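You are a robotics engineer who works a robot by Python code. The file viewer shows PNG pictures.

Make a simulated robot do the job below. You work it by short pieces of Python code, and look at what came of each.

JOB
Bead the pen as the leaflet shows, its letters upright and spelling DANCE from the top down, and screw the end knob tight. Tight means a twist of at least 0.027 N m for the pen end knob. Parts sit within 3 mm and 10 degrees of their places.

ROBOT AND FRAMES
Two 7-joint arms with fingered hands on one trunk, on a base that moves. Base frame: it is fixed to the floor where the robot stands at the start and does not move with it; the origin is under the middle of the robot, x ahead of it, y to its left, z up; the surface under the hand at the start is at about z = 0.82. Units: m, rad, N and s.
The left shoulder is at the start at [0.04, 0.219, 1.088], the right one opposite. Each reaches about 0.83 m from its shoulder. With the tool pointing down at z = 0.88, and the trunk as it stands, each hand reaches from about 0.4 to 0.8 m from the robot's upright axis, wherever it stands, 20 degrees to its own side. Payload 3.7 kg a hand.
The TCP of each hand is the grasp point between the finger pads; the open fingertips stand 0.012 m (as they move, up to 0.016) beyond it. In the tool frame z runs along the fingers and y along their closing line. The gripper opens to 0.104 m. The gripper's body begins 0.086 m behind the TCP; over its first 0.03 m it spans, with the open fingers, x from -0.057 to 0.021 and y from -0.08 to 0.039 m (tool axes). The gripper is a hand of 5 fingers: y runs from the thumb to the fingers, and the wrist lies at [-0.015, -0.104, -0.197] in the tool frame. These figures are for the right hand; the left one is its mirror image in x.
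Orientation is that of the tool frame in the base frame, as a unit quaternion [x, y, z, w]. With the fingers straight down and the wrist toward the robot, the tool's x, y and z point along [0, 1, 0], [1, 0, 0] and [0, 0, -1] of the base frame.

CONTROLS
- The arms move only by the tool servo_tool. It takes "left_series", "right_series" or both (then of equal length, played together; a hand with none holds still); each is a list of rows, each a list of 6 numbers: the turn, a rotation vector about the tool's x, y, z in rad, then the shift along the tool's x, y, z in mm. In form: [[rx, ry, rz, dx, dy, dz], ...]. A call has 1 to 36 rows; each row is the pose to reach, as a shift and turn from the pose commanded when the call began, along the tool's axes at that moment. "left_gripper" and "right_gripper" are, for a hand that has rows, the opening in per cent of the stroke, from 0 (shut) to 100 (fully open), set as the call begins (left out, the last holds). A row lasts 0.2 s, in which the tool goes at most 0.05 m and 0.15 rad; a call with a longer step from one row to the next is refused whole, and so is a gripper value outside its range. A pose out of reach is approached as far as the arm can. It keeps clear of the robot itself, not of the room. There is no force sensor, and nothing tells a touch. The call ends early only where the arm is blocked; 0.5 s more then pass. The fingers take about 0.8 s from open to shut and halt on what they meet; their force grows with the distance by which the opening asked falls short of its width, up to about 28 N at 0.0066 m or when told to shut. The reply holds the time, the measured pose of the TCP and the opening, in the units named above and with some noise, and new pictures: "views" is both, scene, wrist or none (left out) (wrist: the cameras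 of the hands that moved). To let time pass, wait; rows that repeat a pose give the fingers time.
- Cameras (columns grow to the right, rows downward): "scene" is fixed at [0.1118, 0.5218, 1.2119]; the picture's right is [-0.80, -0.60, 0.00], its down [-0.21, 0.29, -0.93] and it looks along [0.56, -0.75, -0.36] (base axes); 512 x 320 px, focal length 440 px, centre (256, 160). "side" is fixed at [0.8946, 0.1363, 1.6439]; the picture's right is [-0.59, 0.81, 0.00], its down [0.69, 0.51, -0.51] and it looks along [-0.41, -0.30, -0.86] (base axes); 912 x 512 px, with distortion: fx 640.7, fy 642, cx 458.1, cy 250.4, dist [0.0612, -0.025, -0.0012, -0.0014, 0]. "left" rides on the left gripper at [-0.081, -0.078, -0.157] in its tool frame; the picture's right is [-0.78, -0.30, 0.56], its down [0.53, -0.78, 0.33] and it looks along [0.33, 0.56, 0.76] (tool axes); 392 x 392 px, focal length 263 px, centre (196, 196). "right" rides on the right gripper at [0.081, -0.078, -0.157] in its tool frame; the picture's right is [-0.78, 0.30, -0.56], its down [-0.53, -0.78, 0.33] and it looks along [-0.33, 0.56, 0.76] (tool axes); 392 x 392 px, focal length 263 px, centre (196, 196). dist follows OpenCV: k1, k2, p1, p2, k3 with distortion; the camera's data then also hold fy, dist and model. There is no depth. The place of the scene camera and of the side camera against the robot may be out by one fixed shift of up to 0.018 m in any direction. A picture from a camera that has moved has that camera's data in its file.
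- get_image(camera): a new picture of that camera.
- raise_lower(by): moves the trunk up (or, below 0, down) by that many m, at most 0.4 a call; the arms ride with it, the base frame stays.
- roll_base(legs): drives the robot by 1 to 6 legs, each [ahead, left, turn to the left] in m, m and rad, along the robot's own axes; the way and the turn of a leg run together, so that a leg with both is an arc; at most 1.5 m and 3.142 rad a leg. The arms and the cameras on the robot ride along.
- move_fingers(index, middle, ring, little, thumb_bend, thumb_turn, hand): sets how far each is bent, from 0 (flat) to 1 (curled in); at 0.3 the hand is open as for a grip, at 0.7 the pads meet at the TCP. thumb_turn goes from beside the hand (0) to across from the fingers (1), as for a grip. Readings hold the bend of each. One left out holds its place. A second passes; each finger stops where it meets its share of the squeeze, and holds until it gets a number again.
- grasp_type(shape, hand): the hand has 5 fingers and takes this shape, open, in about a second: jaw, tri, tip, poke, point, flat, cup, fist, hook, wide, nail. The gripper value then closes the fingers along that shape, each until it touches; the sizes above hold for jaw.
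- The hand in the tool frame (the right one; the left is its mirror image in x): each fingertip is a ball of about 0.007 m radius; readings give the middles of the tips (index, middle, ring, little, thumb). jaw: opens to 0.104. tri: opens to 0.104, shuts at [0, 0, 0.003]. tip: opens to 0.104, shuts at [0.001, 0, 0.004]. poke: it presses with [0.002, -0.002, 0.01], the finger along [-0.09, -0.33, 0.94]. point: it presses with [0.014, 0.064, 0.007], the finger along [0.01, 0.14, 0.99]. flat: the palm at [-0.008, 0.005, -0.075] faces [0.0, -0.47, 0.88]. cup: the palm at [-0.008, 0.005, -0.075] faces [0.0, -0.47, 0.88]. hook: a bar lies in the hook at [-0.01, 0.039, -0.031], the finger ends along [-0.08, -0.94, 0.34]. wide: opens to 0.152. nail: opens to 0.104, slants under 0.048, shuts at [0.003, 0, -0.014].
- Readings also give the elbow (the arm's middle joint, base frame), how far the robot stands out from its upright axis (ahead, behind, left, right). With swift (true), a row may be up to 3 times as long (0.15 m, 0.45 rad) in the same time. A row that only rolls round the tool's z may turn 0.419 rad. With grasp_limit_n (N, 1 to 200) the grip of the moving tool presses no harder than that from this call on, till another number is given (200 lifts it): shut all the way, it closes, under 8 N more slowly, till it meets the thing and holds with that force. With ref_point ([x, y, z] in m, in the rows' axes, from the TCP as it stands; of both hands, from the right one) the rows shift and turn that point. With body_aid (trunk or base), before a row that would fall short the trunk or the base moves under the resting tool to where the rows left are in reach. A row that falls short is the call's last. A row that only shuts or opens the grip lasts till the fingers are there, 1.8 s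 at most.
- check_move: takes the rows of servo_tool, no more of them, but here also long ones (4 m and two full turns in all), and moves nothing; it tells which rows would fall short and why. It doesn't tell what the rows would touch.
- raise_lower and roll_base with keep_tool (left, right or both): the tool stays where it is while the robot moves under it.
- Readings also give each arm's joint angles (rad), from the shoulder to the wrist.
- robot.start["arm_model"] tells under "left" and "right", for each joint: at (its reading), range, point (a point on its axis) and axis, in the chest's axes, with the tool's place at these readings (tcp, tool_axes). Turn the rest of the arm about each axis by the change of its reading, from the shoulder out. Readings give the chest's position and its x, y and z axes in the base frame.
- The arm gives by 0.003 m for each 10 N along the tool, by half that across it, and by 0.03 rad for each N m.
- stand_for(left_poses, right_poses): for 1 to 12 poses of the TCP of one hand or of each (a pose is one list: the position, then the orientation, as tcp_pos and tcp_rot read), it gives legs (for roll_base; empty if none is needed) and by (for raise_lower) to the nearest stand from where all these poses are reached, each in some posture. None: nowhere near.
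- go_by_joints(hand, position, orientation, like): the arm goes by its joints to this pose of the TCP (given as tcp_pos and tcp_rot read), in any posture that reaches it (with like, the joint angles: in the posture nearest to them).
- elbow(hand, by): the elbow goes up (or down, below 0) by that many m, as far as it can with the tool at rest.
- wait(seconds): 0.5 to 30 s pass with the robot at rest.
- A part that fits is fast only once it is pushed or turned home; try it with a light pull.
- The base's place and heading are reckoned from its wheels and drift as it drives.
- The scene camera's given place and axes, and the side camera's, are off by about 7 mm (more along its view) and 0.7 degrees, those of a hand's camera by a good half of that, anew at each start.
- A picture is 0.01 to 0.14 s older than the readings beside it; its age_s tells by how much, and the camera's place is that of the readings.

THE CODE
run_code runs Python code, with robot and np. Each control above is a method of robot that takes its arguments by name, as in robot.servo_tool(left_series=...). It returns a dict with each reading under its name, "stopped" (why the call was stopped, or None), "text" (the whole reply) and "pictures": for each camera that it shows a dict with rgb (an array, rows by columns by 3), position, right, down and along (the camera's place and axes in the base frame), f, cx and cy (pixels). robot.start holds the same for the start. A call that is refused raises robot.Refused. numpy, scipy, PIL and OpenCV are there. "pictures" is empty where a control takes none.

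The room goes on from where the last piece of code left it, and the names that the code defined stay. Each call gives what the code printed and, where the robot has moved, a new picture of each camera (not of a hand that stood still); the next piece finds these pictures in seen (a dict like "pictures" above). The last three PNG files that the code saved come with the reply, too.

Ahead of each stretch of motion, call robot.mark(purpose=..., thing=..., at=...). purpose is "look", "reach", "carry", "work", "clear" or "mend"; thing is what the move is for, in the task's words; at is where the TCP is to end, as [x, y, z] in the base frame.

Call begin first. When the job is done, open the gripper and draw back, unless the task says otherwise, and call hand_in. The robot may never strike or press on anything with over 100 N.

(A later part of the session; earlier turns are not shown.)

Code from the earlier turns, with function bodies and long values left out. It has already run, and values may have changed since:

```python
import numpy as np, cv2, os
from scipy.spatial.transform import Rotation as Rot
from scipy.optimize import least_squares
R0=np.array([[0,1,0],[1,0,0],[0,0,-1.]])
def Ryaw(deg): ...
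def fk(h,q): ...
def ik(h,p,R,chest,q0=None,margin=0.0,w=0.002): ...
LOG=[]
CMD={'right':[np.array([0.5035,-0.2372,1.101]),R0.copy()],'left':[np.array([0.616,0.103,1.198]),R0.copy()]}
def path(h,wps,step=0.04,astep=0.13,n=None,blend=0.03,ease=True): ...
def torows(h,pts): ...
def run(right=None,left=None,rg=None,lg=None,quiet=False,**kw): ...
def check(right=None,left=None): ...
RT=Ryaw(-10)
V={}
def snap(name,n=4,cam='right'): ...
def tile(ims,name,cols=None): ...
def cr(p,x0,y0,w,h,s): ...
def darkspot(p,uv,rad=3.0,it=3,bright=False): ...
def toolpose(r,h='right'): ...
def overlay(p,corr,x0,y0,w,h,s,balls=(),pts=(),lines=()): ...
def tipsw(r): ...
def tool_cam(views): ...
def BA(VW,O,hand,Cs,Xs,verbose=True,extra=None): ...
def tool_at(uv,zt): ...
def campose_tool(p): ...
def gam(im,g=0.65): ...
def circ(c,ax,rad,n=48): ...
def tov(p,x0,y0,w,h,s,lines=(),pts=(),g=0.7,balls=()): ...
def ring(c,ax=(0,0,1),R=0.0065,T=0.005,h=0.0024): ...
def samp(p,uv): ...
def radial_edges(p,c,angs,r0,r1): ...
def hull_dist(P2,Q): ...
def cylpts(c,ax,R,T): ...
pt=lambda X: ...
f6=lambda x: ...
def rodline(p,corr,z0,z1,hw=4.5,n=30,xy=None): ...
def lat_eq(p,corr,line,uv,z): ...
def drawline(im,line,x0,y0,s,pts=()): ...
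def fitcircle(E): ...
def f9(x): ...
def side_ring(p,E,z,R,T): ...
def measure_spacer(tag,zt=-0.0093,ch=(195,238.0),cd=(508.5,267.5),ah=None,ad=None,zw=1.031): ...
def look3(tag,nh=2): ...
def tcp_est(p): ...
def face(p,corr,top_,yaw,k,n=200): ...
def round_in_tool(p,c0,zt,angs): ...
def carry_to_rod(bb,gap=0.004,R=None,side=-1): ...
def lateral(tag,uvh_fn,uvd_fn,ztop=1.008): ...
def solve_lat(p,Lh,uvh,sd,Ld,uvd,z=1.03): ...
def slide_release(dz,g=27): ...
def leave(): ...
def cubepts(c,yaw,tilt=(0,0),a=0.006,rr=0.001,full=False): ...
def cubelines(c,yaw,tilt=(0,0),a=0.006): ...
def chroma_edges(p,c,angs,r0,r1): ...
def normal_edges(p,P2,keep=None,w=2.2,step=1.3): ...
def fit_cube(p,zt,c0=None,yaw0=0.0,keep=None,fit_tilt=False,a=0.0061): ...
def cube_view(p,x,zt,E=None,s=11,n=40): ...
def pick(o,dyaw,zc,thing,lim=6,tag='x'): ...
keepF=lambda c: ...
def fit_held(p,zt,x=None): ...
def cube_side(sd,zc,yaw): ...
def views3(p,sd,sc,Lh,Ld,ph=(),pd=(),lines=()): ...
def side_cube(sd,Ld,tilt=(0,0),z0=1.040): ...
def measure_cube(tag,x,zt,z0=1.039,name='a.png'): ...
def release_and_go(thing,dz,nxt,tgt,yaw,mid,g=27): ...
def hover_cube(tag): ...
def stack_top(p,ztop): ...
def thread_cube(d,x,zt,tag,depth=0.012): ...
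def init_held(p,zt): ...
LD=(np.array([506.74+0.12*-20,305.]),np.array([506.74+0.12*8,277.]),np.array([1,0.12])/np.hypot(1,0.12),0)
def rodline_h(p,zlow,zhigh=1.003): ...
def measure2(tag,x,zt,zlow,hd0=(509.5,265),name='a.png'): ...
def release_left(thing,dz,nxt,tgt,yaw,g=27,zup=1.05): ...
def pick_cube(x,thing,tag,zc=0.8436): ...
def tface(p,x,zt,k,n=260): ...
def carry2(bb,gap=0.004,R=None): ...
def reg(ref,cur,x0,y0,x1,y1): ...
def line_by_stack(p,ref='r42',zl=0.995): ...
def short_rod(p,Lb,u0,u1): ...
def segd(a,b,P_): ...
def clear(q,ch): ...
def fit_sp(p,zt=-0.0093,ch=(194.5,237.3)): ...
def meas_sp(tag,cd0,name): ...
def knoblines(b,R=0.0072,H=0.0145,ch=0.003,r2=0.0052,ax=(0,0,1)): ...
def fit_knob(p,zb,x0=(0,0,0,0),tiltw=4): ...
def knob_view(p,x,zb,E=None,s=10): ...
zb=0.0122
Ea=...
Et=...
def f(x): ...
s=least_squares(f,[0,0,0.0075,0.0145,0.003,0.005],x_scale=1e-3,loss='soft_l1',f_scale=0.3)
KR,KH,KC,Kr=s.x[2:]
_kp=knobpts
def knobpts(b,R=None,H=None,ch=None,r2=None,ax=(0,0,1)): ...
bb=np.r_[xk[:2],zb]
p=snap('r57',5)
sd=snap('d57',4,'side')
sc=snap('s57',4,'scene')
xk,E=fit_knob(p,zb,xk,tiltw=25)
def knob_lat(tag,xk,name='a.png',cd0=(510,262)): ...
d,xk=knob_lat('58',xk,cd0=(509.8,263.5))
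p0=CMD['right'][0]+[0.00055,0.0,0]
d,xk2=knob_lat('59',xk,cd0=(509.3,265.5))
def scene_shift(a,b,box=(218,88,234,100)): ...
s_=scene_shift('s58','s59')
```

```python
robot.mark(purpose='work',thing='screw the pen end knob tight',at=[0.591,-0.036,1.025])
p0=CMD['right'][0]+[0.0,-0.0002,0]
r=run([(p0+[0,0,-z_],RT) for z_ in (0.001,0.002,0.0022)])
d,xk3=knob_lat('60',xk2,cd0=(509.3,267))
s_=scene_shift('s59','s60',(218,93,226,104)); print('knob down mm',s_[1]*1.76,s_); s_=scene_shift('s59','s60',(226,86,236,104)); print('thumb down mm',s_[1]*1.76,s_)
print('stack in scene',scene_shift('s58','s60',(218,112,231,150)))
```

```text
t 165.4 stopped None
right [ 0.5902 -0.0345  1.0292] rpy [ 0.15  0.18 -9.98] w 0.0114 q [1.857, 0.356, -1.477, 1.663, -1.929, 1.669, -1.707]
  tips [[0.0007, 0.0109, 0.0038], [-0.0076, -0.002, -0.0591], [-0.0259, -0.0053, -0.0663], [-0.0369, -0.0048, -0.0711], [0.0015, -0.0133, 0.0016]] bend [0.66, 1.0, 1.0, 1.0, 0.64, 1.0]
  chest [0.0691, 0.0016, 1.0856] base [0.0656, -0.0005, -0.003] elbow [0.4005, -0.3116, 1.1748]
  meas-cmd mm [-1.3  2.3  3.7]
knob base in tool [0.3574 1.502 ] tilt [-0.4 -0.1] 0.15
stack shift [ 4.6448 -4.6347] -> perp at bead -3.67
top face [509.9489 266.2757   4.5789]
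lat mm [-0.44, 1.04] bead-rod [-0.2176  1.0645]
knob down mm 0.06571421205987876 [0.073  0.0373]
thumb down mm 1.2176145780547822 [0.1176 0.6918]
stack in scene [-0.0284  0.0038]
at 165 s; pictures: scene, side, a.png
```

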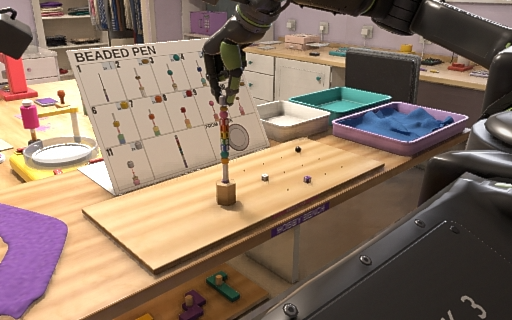

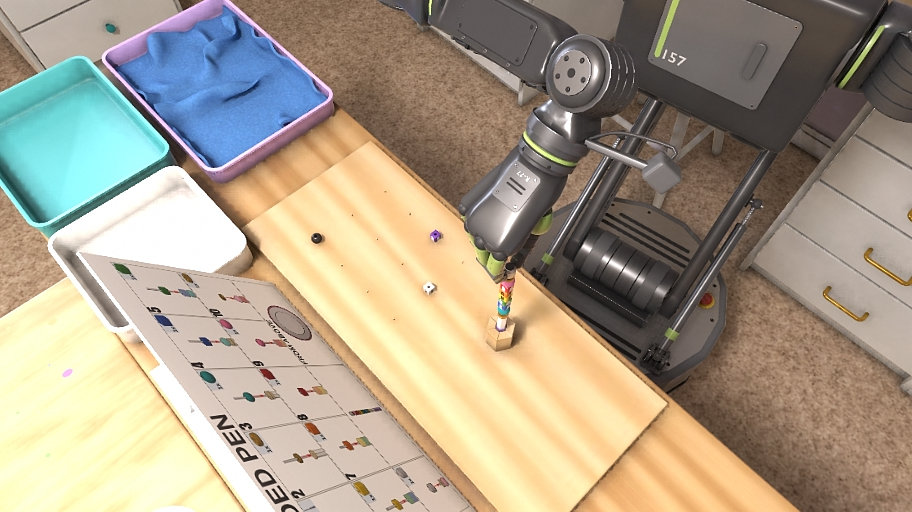

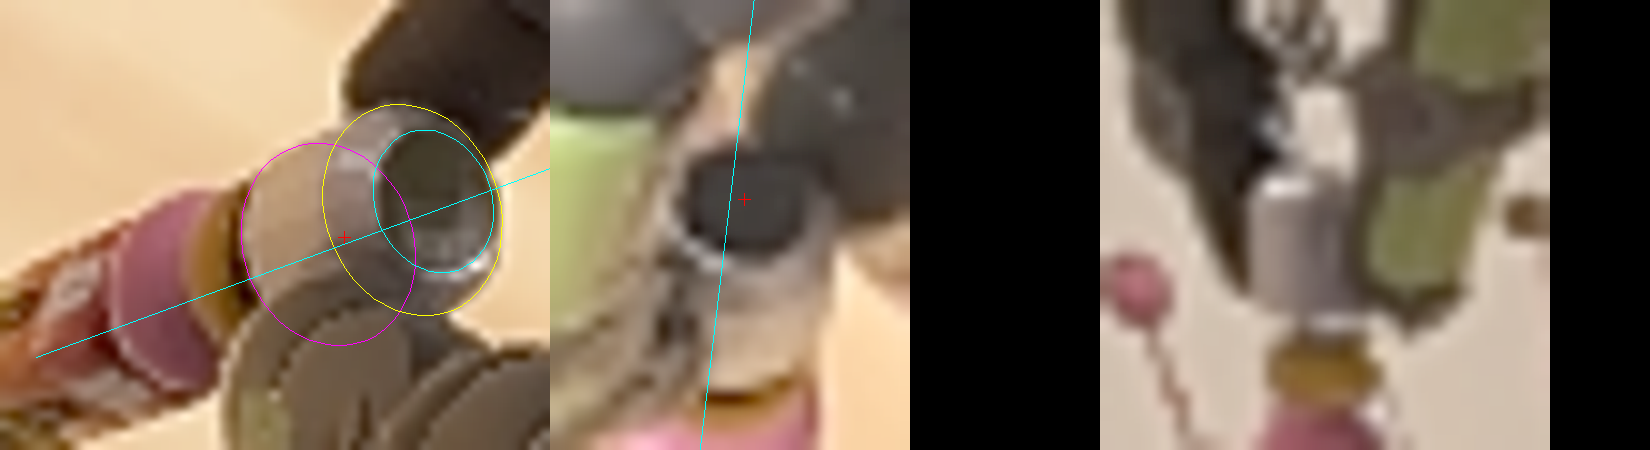

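```python
AX=np.array([0.0010,0.0001,0]); RODC=np.array([0.5920,-0.0362])
def kpose(yaw,z): R=Ryaw(yaw); return (np.r_[RODC-(R@AX)[:2],z],R)
def stroke(y0,y1,z0,z1,step=6.5):
    n=int(np.ceil(abs(y1-y0)/step))+1; w=np.ones(n); w[0]=0.5; w[-1]=0.5; u=np.cumsum(w)/w.sum()
    return [kpose(y0+(y1-y0)*t,z0+(z1-z0)*t) for t in u]
def pen_state(tag,name='a.png'):
    sc=snap('s'+tag,4,'scene'); sd=snap('d'+tag,2,'side'); p=snap('r'+tag,2)
    print('stack shift scene px (upper, holder)',reg(V['s58'],sc,218,112,231,135),reg(V['s58'],sc,214,182,238,204),'side',reg(V['d58'],sd,497,296,513,322),reg(V['d58'],sd,487,320,515,348))
    tile([tov(p,150,212,60,54,7.5),drawline(gam(cr(sd,492,256,32,36,11.25),.7),LD,492,256,11.25),gam(cr(sc,207,88,36,36,11.25),.7)],name)
zk=CMD['right'][0][2]; print(zk)
r=run(stroke(-10,-55,zk,zk))
pen_state('61')
```

```text
1.025490810163386
t 167.4 stopped None
right [ 0.5911 -0.0349  1.0288] rpy [ -0.14  -0.44 -55.09] w 0.0115 q [2.091, 0.075, -1.847, 1.346, -1.571, 1.826, -1.054]
  tips [[0.0007, 0.0109, 0.0038], [-0.0076, -0.002, -0.0591], [-0.0259, -0.0053, -0.0663], [-0.0369, -0.0048, -0.0711], [0.0015, -0.0133, 0.0016]] bend [0.66, 1.0, 1.0, 1.0, 0.64, 1.0]
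  chest [0.0713, 0.0036, 1.0859] base [0.0656, -0.0005, -0.003] elbow [0.3852, -0.2212, 1.2428]
  meas-cmd mm [-0.   1.8  3.3]
stack shift scene px (upper, holder) [-0.2633  0.0167] [ 0.0167 -0.0074] side [-0.0147  0.1291] [0.0184 0.0155]
at 167 s; pictures: scene, right, side, a.png
```

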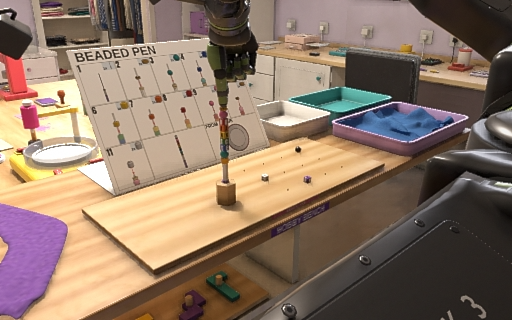

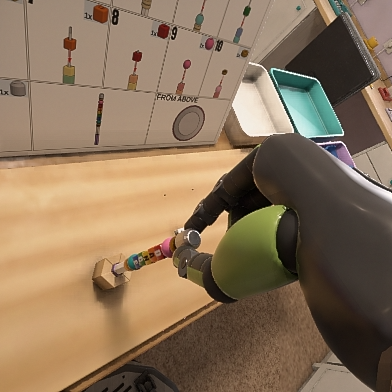

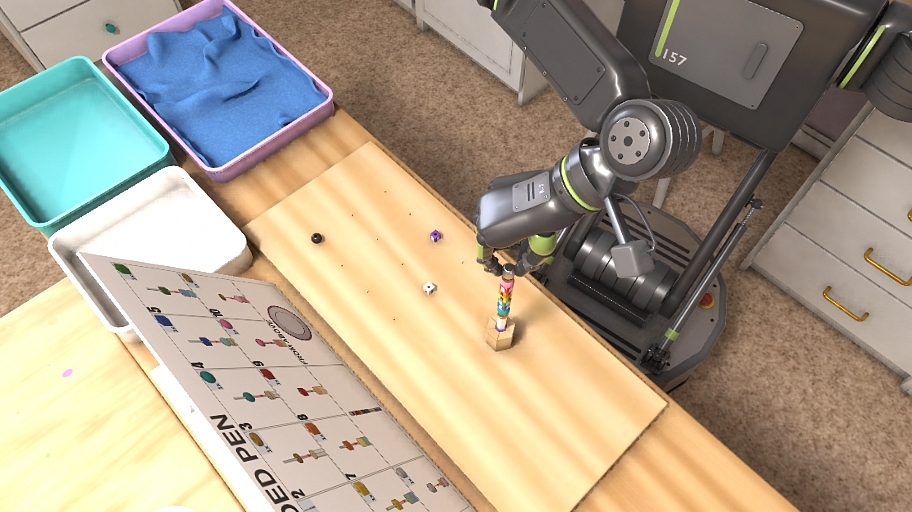

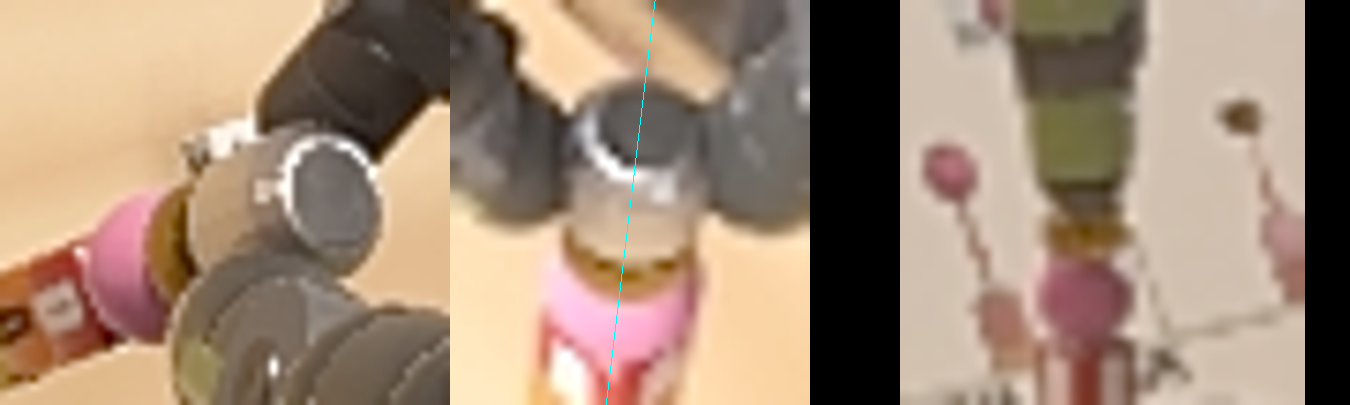

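```python
RODC=np.array([0.5918,-0.0365])
pr=stroke(-55,-100,zk,zk-0.0002); print(check(pr).split('\n')[0])
r=run(pr)
pen_state('62')
```

```text
every row is in reach
t 169.4 stopped None
right [ 0.5907 -0.0348  1.0287] rpy [  0.02  -0.23 -99.87] w 0.0115 q [2.114, -0.229, -2.225, 0.792, -1.047, 2.011, -0.679]
  tips [[0.0007, 0.0109, 0.0038], [-0.0076, -0.002, -0.0591], [-0.0259, -0.0053, -0.0663], [-0.0369, -0.0048, -0.0711], [0.0, -0.0136, 0.0024]] bend [0.66, 1.0, 1.0, 1.0, 0.64, 1.0]
  chest [0.0715, 0.0037, 1.0862] base [0.0656, -0.0005, -0.003] elbow [0.3763, -0.1314, 1.2331]
  meas-cmd mm [-0.1  1.4  3.4]
stack shift scene px (upper, holder) [-0.0726 -0.0227] [0.0107 0.0093] side [-0.6896  0.0463] [-0.013   0.0049]
at 169 s; pictures: scene, right, side, a.png
```

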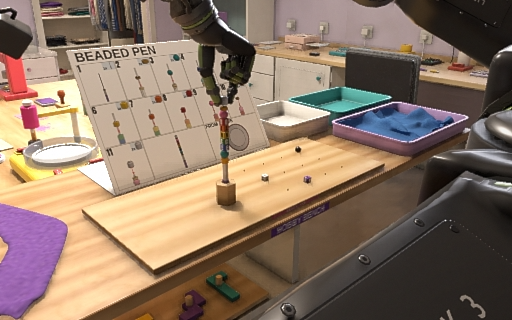

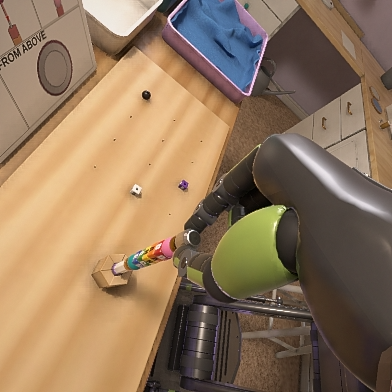

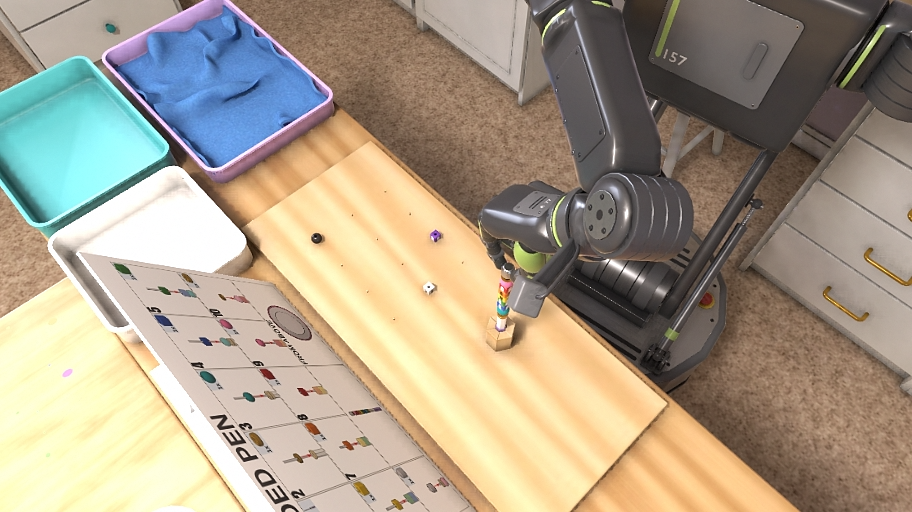

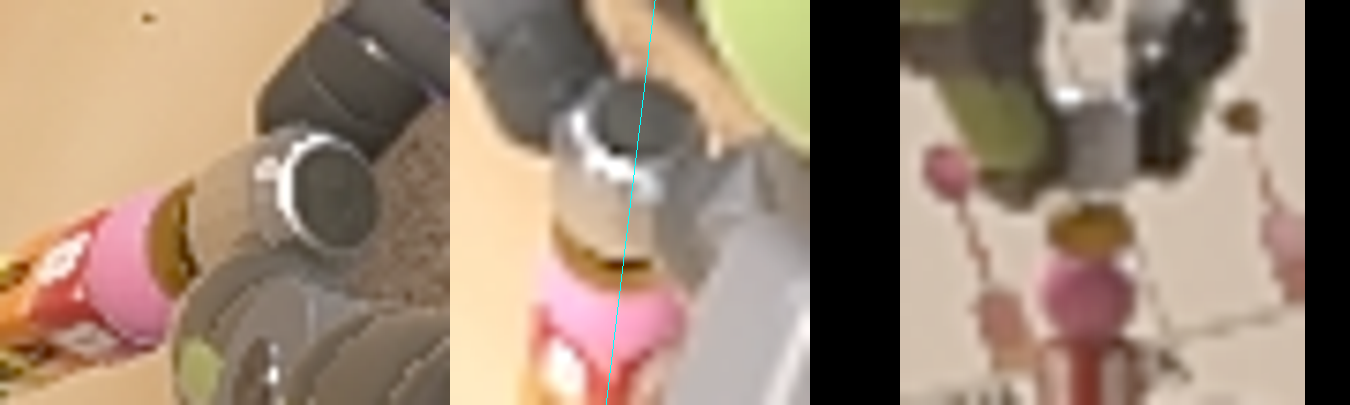

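```python
def roll_rows(y0,y1,step=14):
    p0=CMD['right'][0].copy(); n=int(np.ceil(abs(y1-y0)/step))+1; w=np.ones(n); w[0]=0.5; w[-1]=0.4; u=np.cumsum(w)/w.sum()
    return [(p0,Ryaw(y0+(y1-y0)*t)) for t in u]
def back(y0,y1,z,step=8.3):
    n=int(np.ceil(abs(y1-y0)/step))+1; w=np.ones(n); w[0]=0.6; w[-1]=0.4; u=np.cumsum(w)/w.sum(); z0=CMD['right'][0][2]
    return [kpose(y0+(y1-y0)*t,z0+(z-z0)*min(1,3*t)) for t in u]
r=run([(CMD['right'][0]+[0,0,0.001],CMD['right'][1])],rg=27,quiet=True); print(r['time_s'],r['right_width'])
if r['right_width']<0.022: r=run([(CMD['right'][0],CMD['right'][1])]*3,quiet=True)
pen_state('63','b.png')
pr=back(-100,45,1.0268); print(check(pr).split('\n')[0])
r=run(pr)
pen_state('64')
```

```text
170.0 0.0153
stack shift scene px (upper, holder) [0.0098 0.0118] [ 0.0225 -0.0045] side [ 0.0095 -0.0009] [0.0177 0.0109]
every row is in reach
t 175.4 stopped None
right [ 0.5909 -0.0369  1.0281] rpy [ 0.15 -0.06 45.18] w 0.0288 q [1.937, 0.555, -1.635, 1.616, -1.443, 1.061, -2.819]
  tips [[0.0, 0.0208, 0.0041], [-0.0088, -0.0041, -0.0464], [-0.025, -0.007, -0.0548], [-0.0361, -0.0083, -0.0619], [-0.0002, -0.0216, 0.003]] bend [0.58, 0.93, 0.95, 0.96, 0.58, 1.0]
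  chest [0.0703, 0.0008, 1.0869] base [0.0656, -0.0005, -0.003] elbow [0.369, -0.3671, 1.1869]
  meas-cmd mm [-1.5  0.4  1.3]
stack shift scene px (upper, holder) [0.0047 0.0097] [0.0112 0.0101] side [ 0.0395 -0.0148] [0.0247 0.0063]
at 175 s; pictures: scene, right, side, b.png, a.png
```

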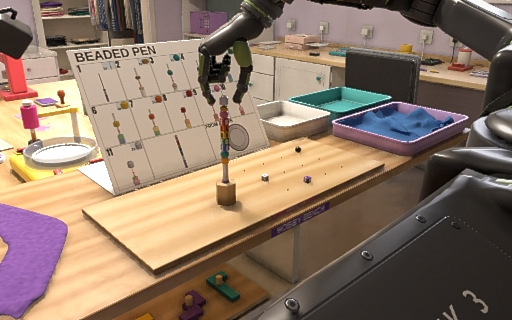

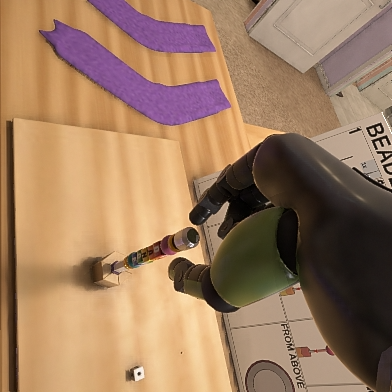

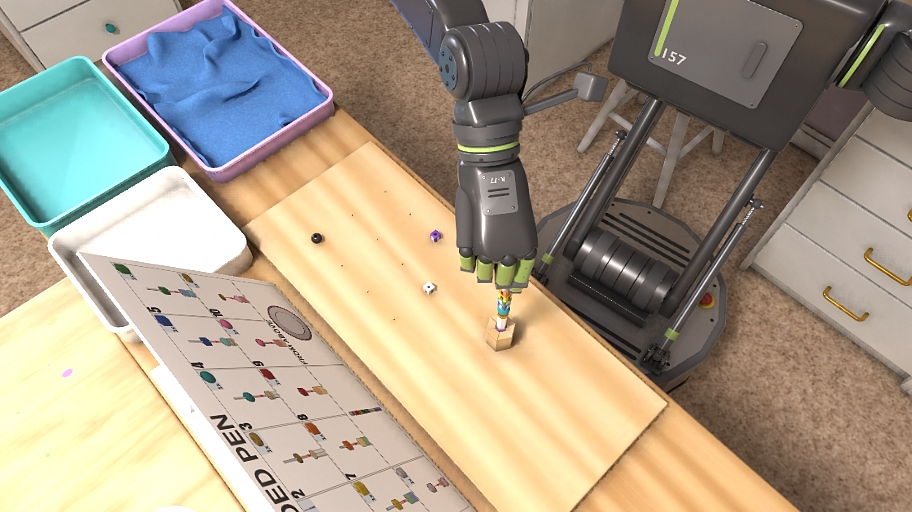

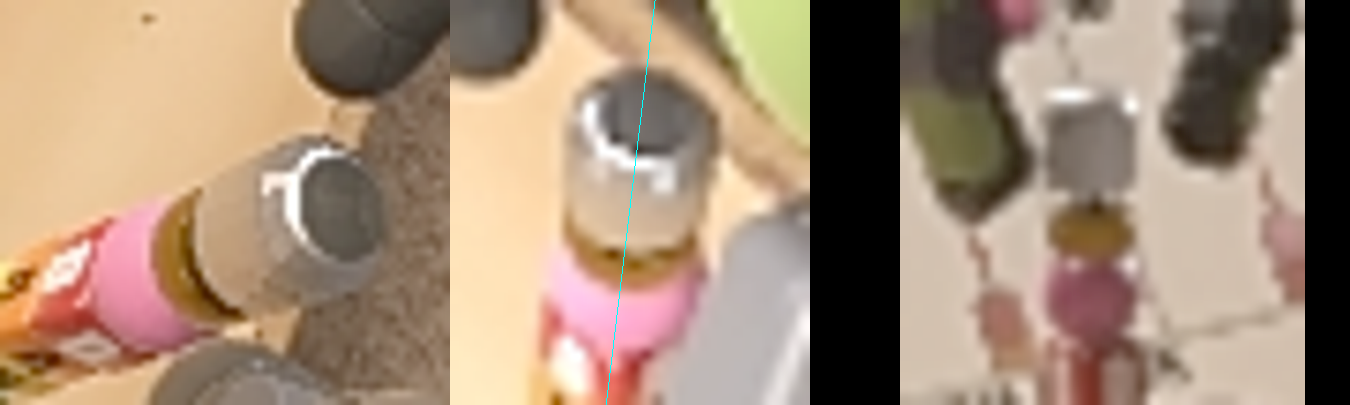

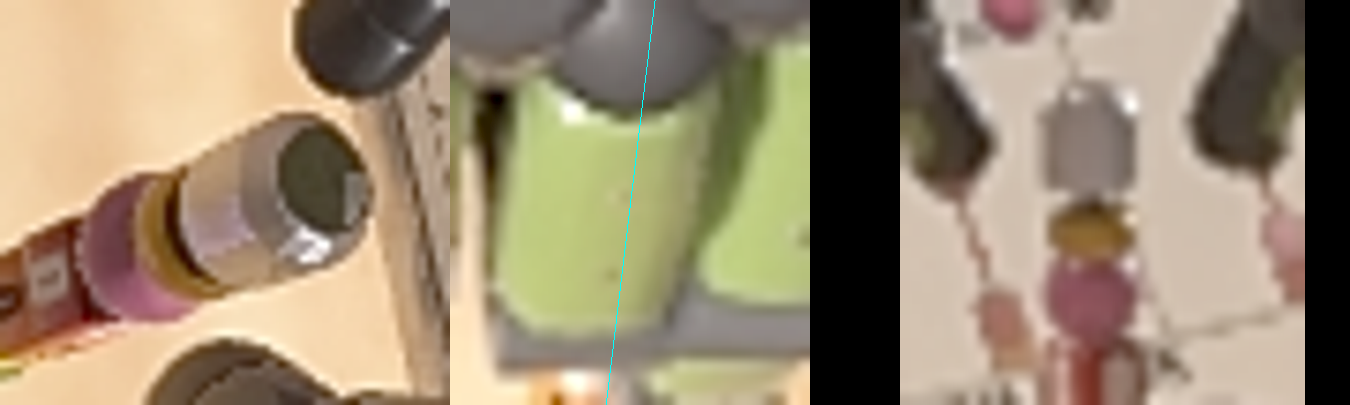

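```python
AX=np.array([0.0005,-0.0008,0]); RODC=np.array([0.5911,-0.0353])
def knob_h(sc):
    """row of the knob's lower and upper edge in the scene picture, beside the rod"""
    vs=np.arange(93,112,0.05); out=[]
    for us in ((221.2,222.2),(226.0,226.6)):
        g=np.mean([samp(sc,np.c_[np.full_like(vs,u),vs]) for u in us],0); out.append(g)
    return vs,out
def turn(y0,y1,zg,press,drop,lim,tag):
    run([kpose(y0,zg)],quiet=True,rg=0,grasp_limit_n=lim) 
    r=run([kpose(y0,zg)],quiet=True); print('grip',r['right_width'],r['time_s'])
    k=0
    while r['right_width']>0.0155 and k<2:
        r=run([kpose(y0,zg)]*2,quiet=True); k+=1; print('grip',r['right_width'],r['time_s'])
    pa=snap('r'+tag+'g',1)
    rows=stroke(y0,y1,zg-press,zg-press-drop,step=8)
    r=run(rows); return pa
r=run([kpose(45,1.0268)],quiet=True)
r=run([kpose(45,1.0268)],rg=0,grasp_limit_n=6); pa=snap('r65g',2)
print('pen',reg(V['s58'],snap('s65g',3,'scene'),218,112,231,135))
r=run(stroke(45,-92,1.0253,1.0248,step=8))
pen_state('65','b.png')
r=run([(CMD['right'][0],CMD['right'][1])],rg=27,quiet=True); print(r['time_s'],r['right_width'])
pen_state('66')
print('knob shift since 63: scene',reg(V['s63'],V['s66'],219,95,229,106),'side',reg(V['d63'],V['d66'],502,261,514,272))
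tov(pa,150,212,60,54,7.5).save('c.png')
```

```text
t 177.4 stopped None
right [ 0.5914 -0.0361  1.0264] rpy [ 0.26 -0.02 45.08] w 0.009 q [1.937, 0.548, -1.637, 1.614, -1.445, 1.061, -2.815]
  tips [[0.0003, 0.0099, 0.0042], [-0.0092, -0.0041, -0.0521], [-0.0255, -0.0076, -0.0602], [-0.0359, -0.0078, -0.0659], [-0.0015, -0.0142, 0.0024]] bend [0.67, 0.96, 0.98, 0.99, 0.65, 1.0]
  chest [0.0705, 0.001, 1.0869] base [0.0656, -0.0005, -0.003] elbow [0.3706, -0.367, 1.1866]
  meas-cmd mm [-0.6 -1.  -0.4]
pen [ 0.226 -0.082]
t 181.6 stopped None
right [ 0.5894 -0.0347  1.0261] rpy [ -0.     0.11 -92.18] w 0.0094 q [2.077, -0.147, -2.04, 0.911, -1.246, 2.016, -0.7]
  tips [[0.0003, 0.0099, 0.0042], [-0.009, -0.0018, -0.0582], [-0.0254, -0.004, -0.065], [-0.0371, -0.0051, -0.071], [0.0009, -0.0138, 0.003]] bend [0.67, 1.0, 1.0, 1.0, 0.65, 1.0]
  chest [0.0705, 0.0014, 1.0882] base [0.0656, -0.0005, -0.003] elbow [0.3848, -0.1538, 1.232]
  meas-cmd mm [-1.2  1.4  1.3]
stack shift scene px (upper, holder) [-0.7015  0.1771] [0.011  0.0082] side [0.5946 0.3529] [0.0391 0.0431]
183.1 0.0263
stack shift scene px (upper, holder) [0.0344 0.0003] [0.0127 0.0088] side [-0.0676 -0.098 ] [-0.0075 -0.0003]
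knob shift since 63: scene [0.0172 0.1246] side [-0.2474  0.0534]
at 183 s; pictures: scene, right, side, b.png, a.png, c.png
```

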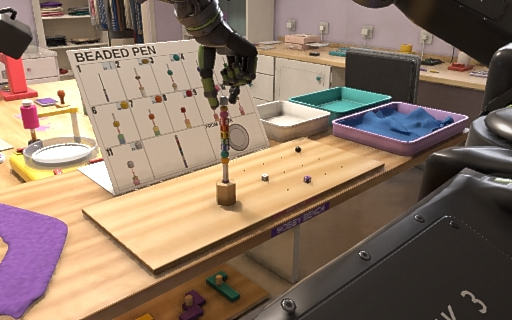

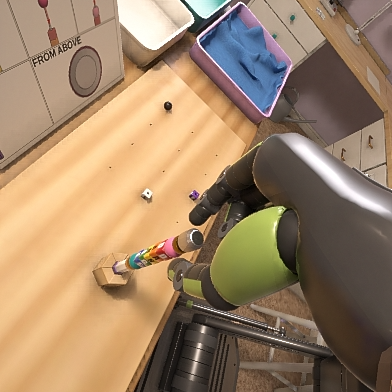

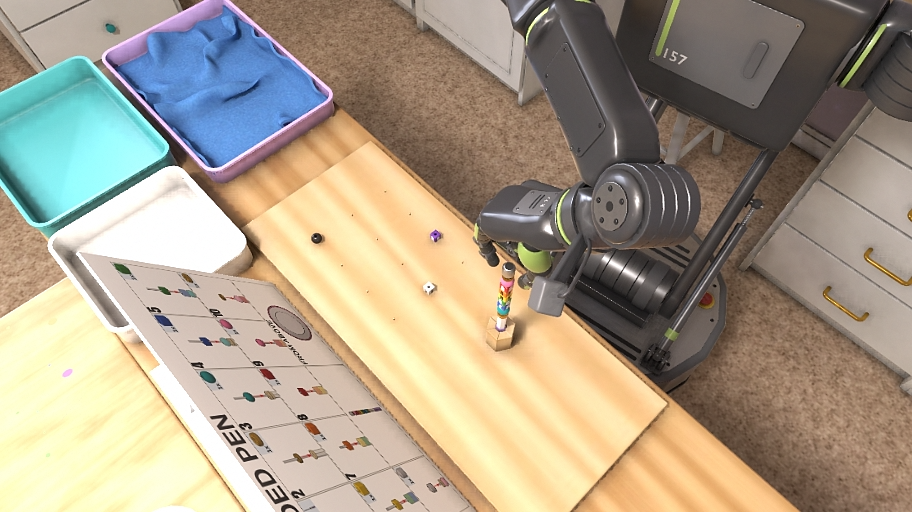

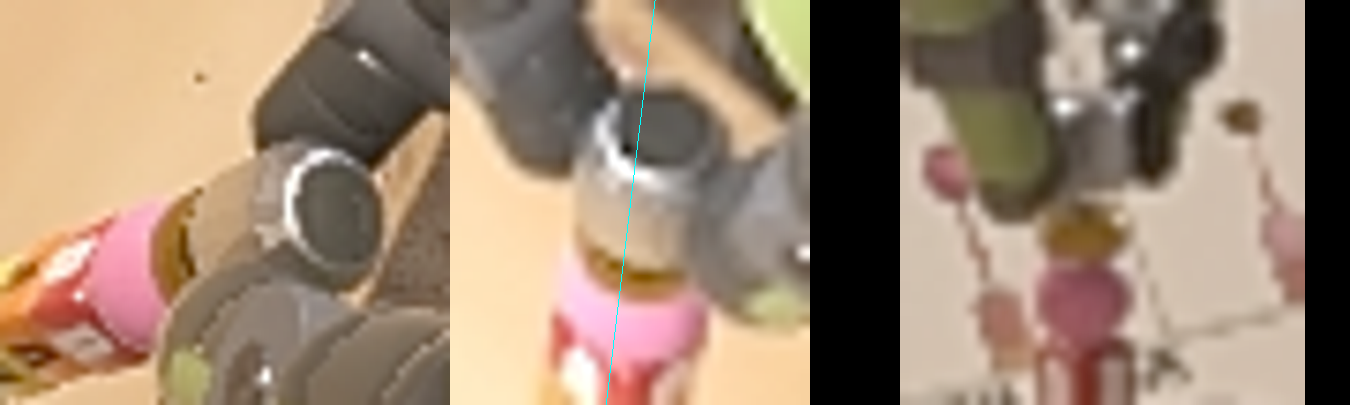

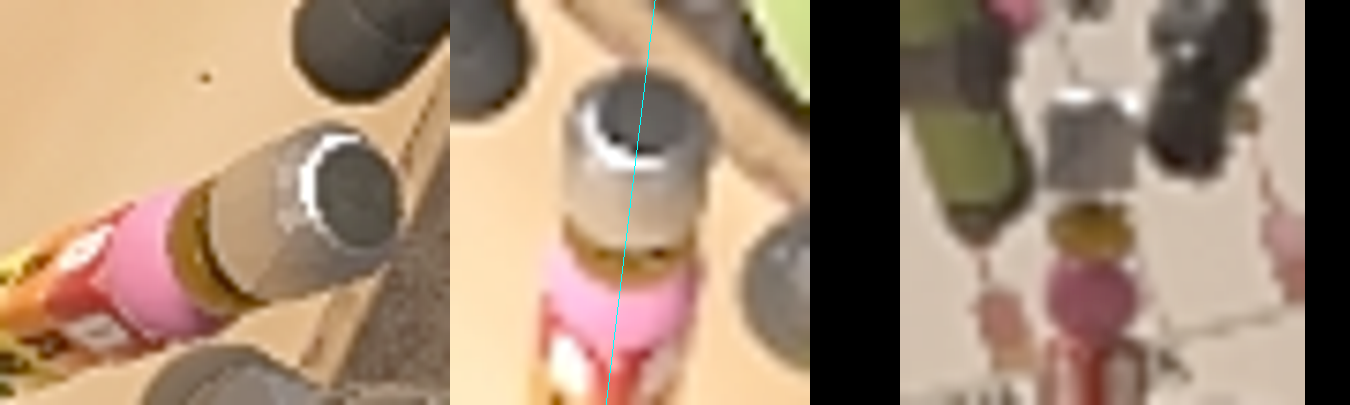

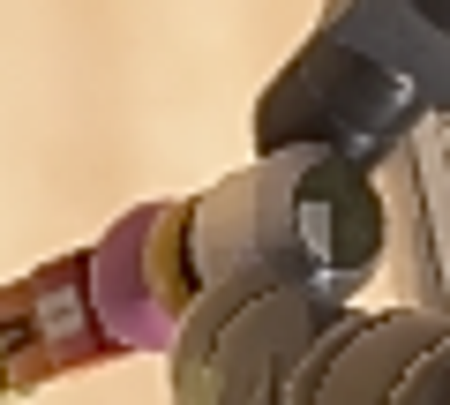

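```python
AX=np.array([0.0006,-0.0019,0])
V['sK0']=V['s63']
def back_fast(y0,y1,z):
    # pure roll about the rod's axis, after a first row that centres and sets the height
    n=int(np.ceil(abs(y1-y0)/8.4))+1; w=np.ones(n); w[0]=0.6; w[-1]=0.4; u=np.cumsum(w)/w.sum(); z0=CMD['right'][0][2]
    return [kpose(y0+(y1-y0)*t,z0+(z-z0)*min(1,3*t)) for t in u]
def yaw_now(): return Rot.from_matrix(CMD['right'][1]@R0.T).as_euler('xyz',degrees=True)[2]
def cycle(tag,zg,press=0.002,drop=0.0005,y0=47,y1=-85,lim=6,nm=6):
    run(back_fast(yaw_now(),y0,zg),quiet=True)
    r=run([(CMD['right'][0],CMD['right'][1])],rg=0,grasp_limit_n=lim,quiet=True); pa=snap('r'+tag+'g',1)
    print('grip',r['right_width'],'pen',reg(V['s58'],snap('s'+tag+'g',2,'scene'),218,112,231,135))
    r=run(stroke(y0,y1,zg-press,zg-press-drop,step=8),quiet=True); print('end meas-cmd',(np.array(r['right_tcp_pos'])-CMD['right'][0])*1000,'j6',r['right_joint angles'][5],'tips',r['right_fingertips'][0],r['right_fingertips'][4])
    pb=snap('r'+tag+'e',1); se=snap('s'+tag+'e',2,'scene'); de=snap('d'+tag+'e',1,'side')
    print('lean scene',reg(V['s58'],se,218,112,231,135),'side',reg(V['d58'],de,497,296,513,322))
    r=run([(CMD['right'][0],CMD['right'][1])],rg=27,quiet=True)
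    sc=snap('s'+tag,nm,'scene'); sd=snap('d'+tag,2,'side'); p=snap('r'+tag,2)
    ks=reg(V['s63'],sc,220,96,228,106); print('t',r['time_s'],'knob down mm (scene)',round(ks[1]*1.8,2),ks,'side',reg(V['d63'],sd,503,261,513,270),'stack',reg(V['d63'],sd,497,296,511,322))
    return [tov(pa,160,216,48,48,6),tov(pb,160,216,48,48,6),tov(p,160,216,48,48,6),gam(cr(sd,494,258,28,28,288/28),.7),gam(cr(sc,210,90,28,28,288/28),.7)]
tile(cycle('67',1.0268),'a.png')
```

```text
grip 0.0061 pen [0.01   0.0104]
end meas-cmd [-0.2679  0.8451  2.2   ] j6 2.012 tips [0.0025, 0.0087, 0.0042] [0.0015, -0.0146, 0.0037]
lean scene [-0.2055 -0.0228] side [-0.2408  0.135 ]
t 194.1 knob down mm (scene) 0.41 [0.1017 0.2303] side [-0.064   0.1449] stack [0.0077 0.0067]
at 194 s; pictures: scene, right, side, a.png
```

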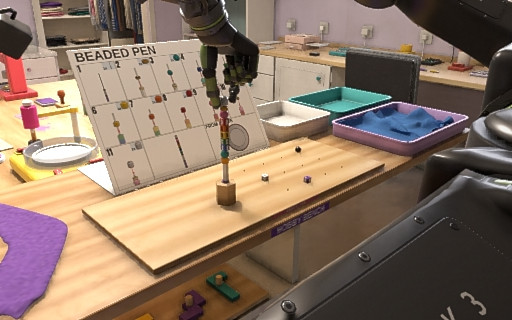

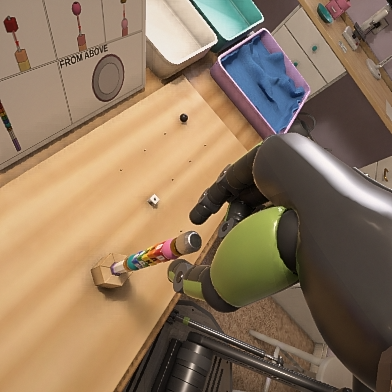

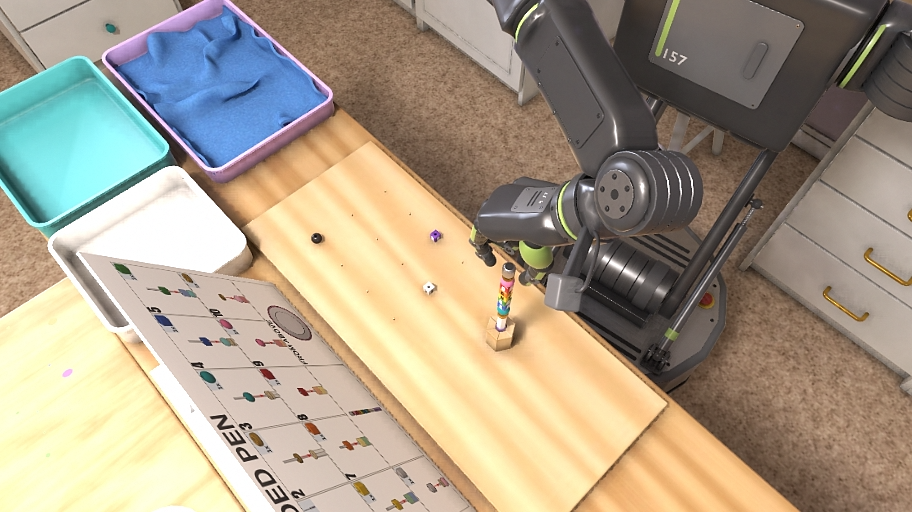

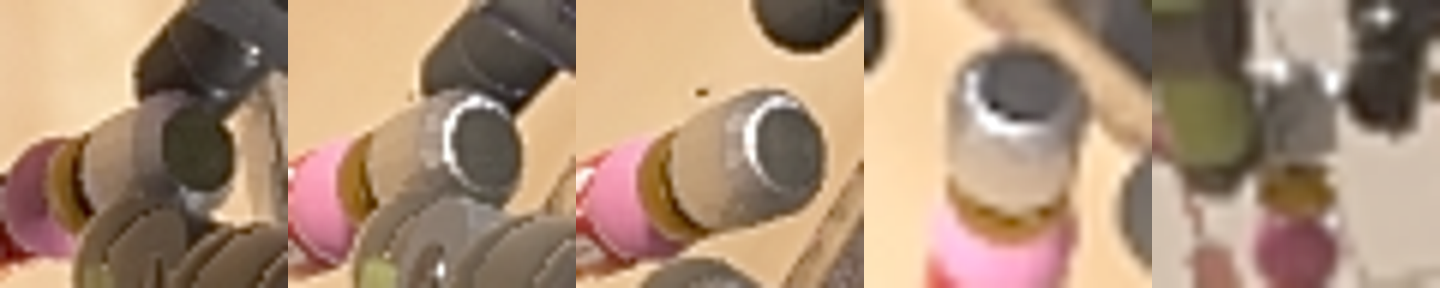

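```python
qn=np.array(LOG[-1]['right_joint angles']); ch0=np.array(LOG[-1]['chest position'])
for dz in (0,0.07,0.13):
    ch=ch0+[0,0,dz]; res_=[]
    for ys in (np.arange(-85,-150,-8),np.arange(-60,100,8)):
        q=qn.copy(); last=None
        for y in ys:
            q2,e=ik('right',np.r_[RODC,1.025],Ryaw(y),ch,q0=q,margin=0.04)
            if e>0.001: break
            q=q2; last=(int(y),q.round(2))
        res_.append(last)
    print(dz,res_)
```

```text
0 [(-101, array([ 2.13, -0.27, -2.36,  0.76, -0.93,  1.97, -0.71])), (44, array([ 1.94,  0.55, -1.66,  1.62, -1.46,  1.05, -2.79]))]
0.07 [(-117, array([ 1.96, -0.31, -2.47,  0.64, -0.79,  1.97, -0.47])), (52, array([ 1.86,  0.57, -1.78,  1.65, -1.44,  0.87, -2.96]))]
0.13 [(-125, array([ 1.79, -0.3 , -2.38,  0.56, -0.89,  1.97, -0.31])), (52, array([ 1.85,  0.54, -1.95,  1.67, -1.49,  0.68, -2.92]))]
at 194 s; pictures: none, as the robot has not moved
```

```python
HIST=[]; TOT=[269.0]
def roll_about(y1,z,step):
    """pure roll about the knob's axis via ref_point; falls back to short rows"""
    y0=yaw_now(); n=int(np.ceil(abs(y1-y0)/step))+1; w=np.ones(n); w[0]=0.55; w[-1]=0.4; u=np.cumsum(w)/w.sum()
    p0,Rc=CMD['right']; c=p0+Rc@AX
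    rows=[[0,0,float(-np.radians(y1-y0)*t),0,0,0] for t in u]
    r=robot.servo_tool(right_series=rows,ref_point=[float(AX[0]),float(AX[1]),0.0])
    Rn=Ryaw(y1); CMD['right']=[c-Rn@AX,Rn]; r['cmd']={h:[c_[0].copy(),c_[1].copy()] for h,c_ in CMD.items()}; LOG.append(r)
    if r['stopped']: print('STOPPED',r['text'])
    return r
def knob_down(tag,n=5):
    sc=snap('s'+tag,n,'scene'); k=reg(V['s64'],sc,220,95,228,103); return k[1]*1.8,k[0]
def cyc(tag,lim=6,y0=47,y1=-83,drop=0.0002):
    r=roll_about(y0,None,14)
    dn,du=knob_down(tag); p=snap('r'+tag,1); lean0=reg(V['s58'],V['s'+tag],218,112,231,135)
    HIST.append((TOT[0],dn)); zg=CMD['right'][0][2]
    if abs(lean0[0])>0.6 or r['stopped']: print('pen moved',lean0); return None
    r=run([(CMD['right'][0],CMD['right'][1])],rg=0,grasp_limit_n=lim,quiet=True); wg=r['right_width']; pa=snap('r'+tag+'g',1)
    ztar=1.0262-0.001*max(dn,0)-drop; z1=float(np.clip(ztar,zg-0.0007,zg))
    r=run(stroke(y0,y1,zg,z1,step=8.3),quiet=True); TOT[0]+=y0-y1
    pb=snap('r'+tag+'e',1); se=snap('s'+tag+'e',1,'scene'); de=snap('d'+tag+'e',1,'side'); l1=reg(V['s58'],se,218,112,231,135); l2=reg(V['d58'],de,497,296,511,322)
    tips=(r['right_fingertips'][0],r['right_fingertips'][4]); we=r['right_width']; st=r['stopped']
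    r=run([(CMD['right'][0],CMD['right'][1])],rg=25,quiet=True)
    print(tag,'t',r['time_s'],'turned',HIST[-1][0],'down %.2f'%dn,'z %.4f'%zg,'w',wg,we,r['right_width'],'lean',l1.round(2),l2.round(2),'tips',tips)
    if st or abs(l1[0])>1.3 or abs(l2[0])>1.6: return None
    return [tov(p,160,216,48,48,5),tov(pb,160,216,48,48,5),gam(cr(V['s'+tag],212,90,24,24,10),.7)]
ims=[]
for i in range(3):
    o=cyc('k%d'%i)
    if o is None: break
    ims+=o
if ims: tile(ims,'a.png',6)
```

```text
k0 t 203.2 turned 269.0 down 0.88 z 1.0243 w 0.0096 0.0096 0.0289 lean [0.01 0.01] [-0.05 -0.02] tips ([0.001, 0.0095, 0.0035], [-0.0002, -0.0138, 0.0025])
k1 t 212.4 turned 399.0 down 0.36 z 1.0243 w 0.0105 0.0104 0.0272 lean [ 0.07 -0.03] [-0.21 -0.07] tips ([0.0018, 0.0107, 0.0036], [-0.0003, -0.0131, 0.0031])
k2 t 221.8 turned 529.0 down -0.13 z 1.0243 w 0.0116 0.0104 0.0254 lean [ 0.09 -0.17] [-0.33 -0.32] tips ([0.0013, 0.0109, 0.0041], [-0.0001, -0.0134, 0.0028])
at 222 s; pictures: scene, right, side, a.png
```

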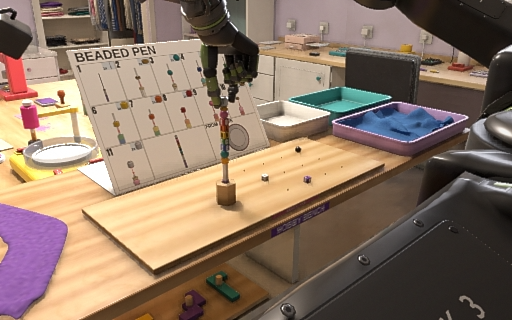

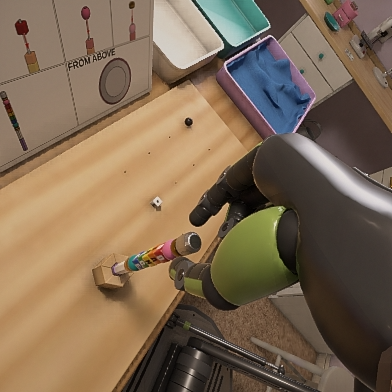

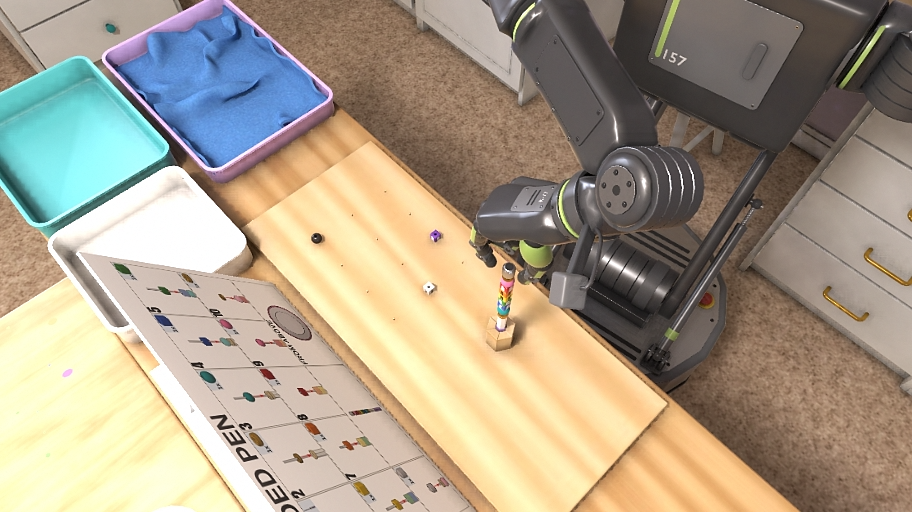

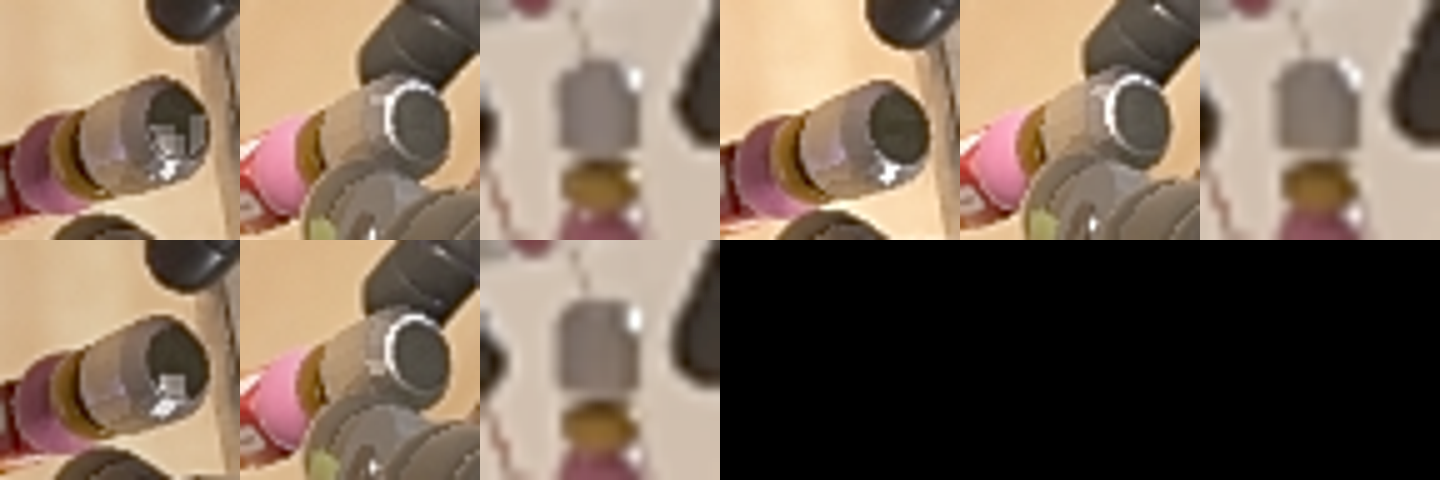

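```python
snap('sk3',8,'scene'); snap('dk3',4,'side'); snap('rk3',3)
def gap_scene(sc):
    vs=np.arange(102.5,109,0.05); us=np.arange(221.5,226.6,0.5)
    g=np.mean([samp(sc,np.c_[np.full_like(vs,u),vs]) for u in us],0)
    b=g[:,2]; d=np.gradient(b,vs); i=np.argmax(np.where((vs>103.5)&(vs<106),d,-1e9)); j=np.argmin(np.where((vs>105.2)&(vs<107.5),d,1e9))
    return round(vs[i],2),round(vs[j],2),round(float((b[(vs>104)&(vs<106.5)]-b[:10].mean()).sum()*0.05/ (samp(sc,[[230.5,110]])[0,2]-b[:10].mean())),2)
for t_ in ('63','64','66','67','k0','k1','k2','k3'): print(t_,gap_scene(V['s'+t_]))
def prof_side(sd):
    vs=np.arange(259,284,0.05); out=[]
    g=np.mean([samp(sd,np.c_[506.74-0.12*(vs-285)+o,vs]) for o in np.arange(-2,2.1,0.5)],0); L_=g.mean(1); d=np.gradient(L_,vs)
    top_=vs[np.argmin(np.where(vs<264,d,1e9))]; bot=vs[np.argmin(np.where((vs>276)&(vs<280),np.gradient(g[:,2],vs),1e9))]
    return round(top_,2),round(bot,2)
for t_ in ('63','66','67','k3'): print(t_,prof_side(V['d'+t_]))
def prof_hand(p):
    E=radial_edges(p,(190,240),range(-50,15,5),7,16); 
    return fitcircle(E)[0]
tile([gam(cr(V['d'+t_],497,258,24,30,12),.8) for t_ in ('63','66','67','k3')]+[gam(cr(V['s'+t_],212,90,24,30,12),.8) for t_ in ('63','66','67','k3')],'a.png',4)
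tile([tov(V['r'+t_],160,216,48,48,7.5) for t_ in ('63','66','67','k3','64','k0','k1','k2')],'b.png',4)
```

```text
63 (np.float64(104.8), np.float64(106.1), -0.06)
64 (np.float64(104.75), np.float64(106.05), -0.18)
66 (np.float64(104.85), np.float64(106.1), 0.25)
67 (np.float64(104.8), np.float64(106.05), -0.04)
k0 (np.float64(104.75), np.float64(106.05), -0.4)
k1 (np.float64(104.85), np.float64(106.1), 0.02)
k2 (np.float64(104.8), np.float64(106.1), -0.05)
k3 (np.float64(104.6), np.float64(106.05), 0.0)
63 (np.float64(262.1), np.float64(278.05))
66 (np.float64(262.15), np.float64(278.0))
67 (np.float64(262.35), np.float64(278.25))
k3 (np.float64(262.9), np.float64(278.9))
at 222 s; pictures: a.png, b.png
```

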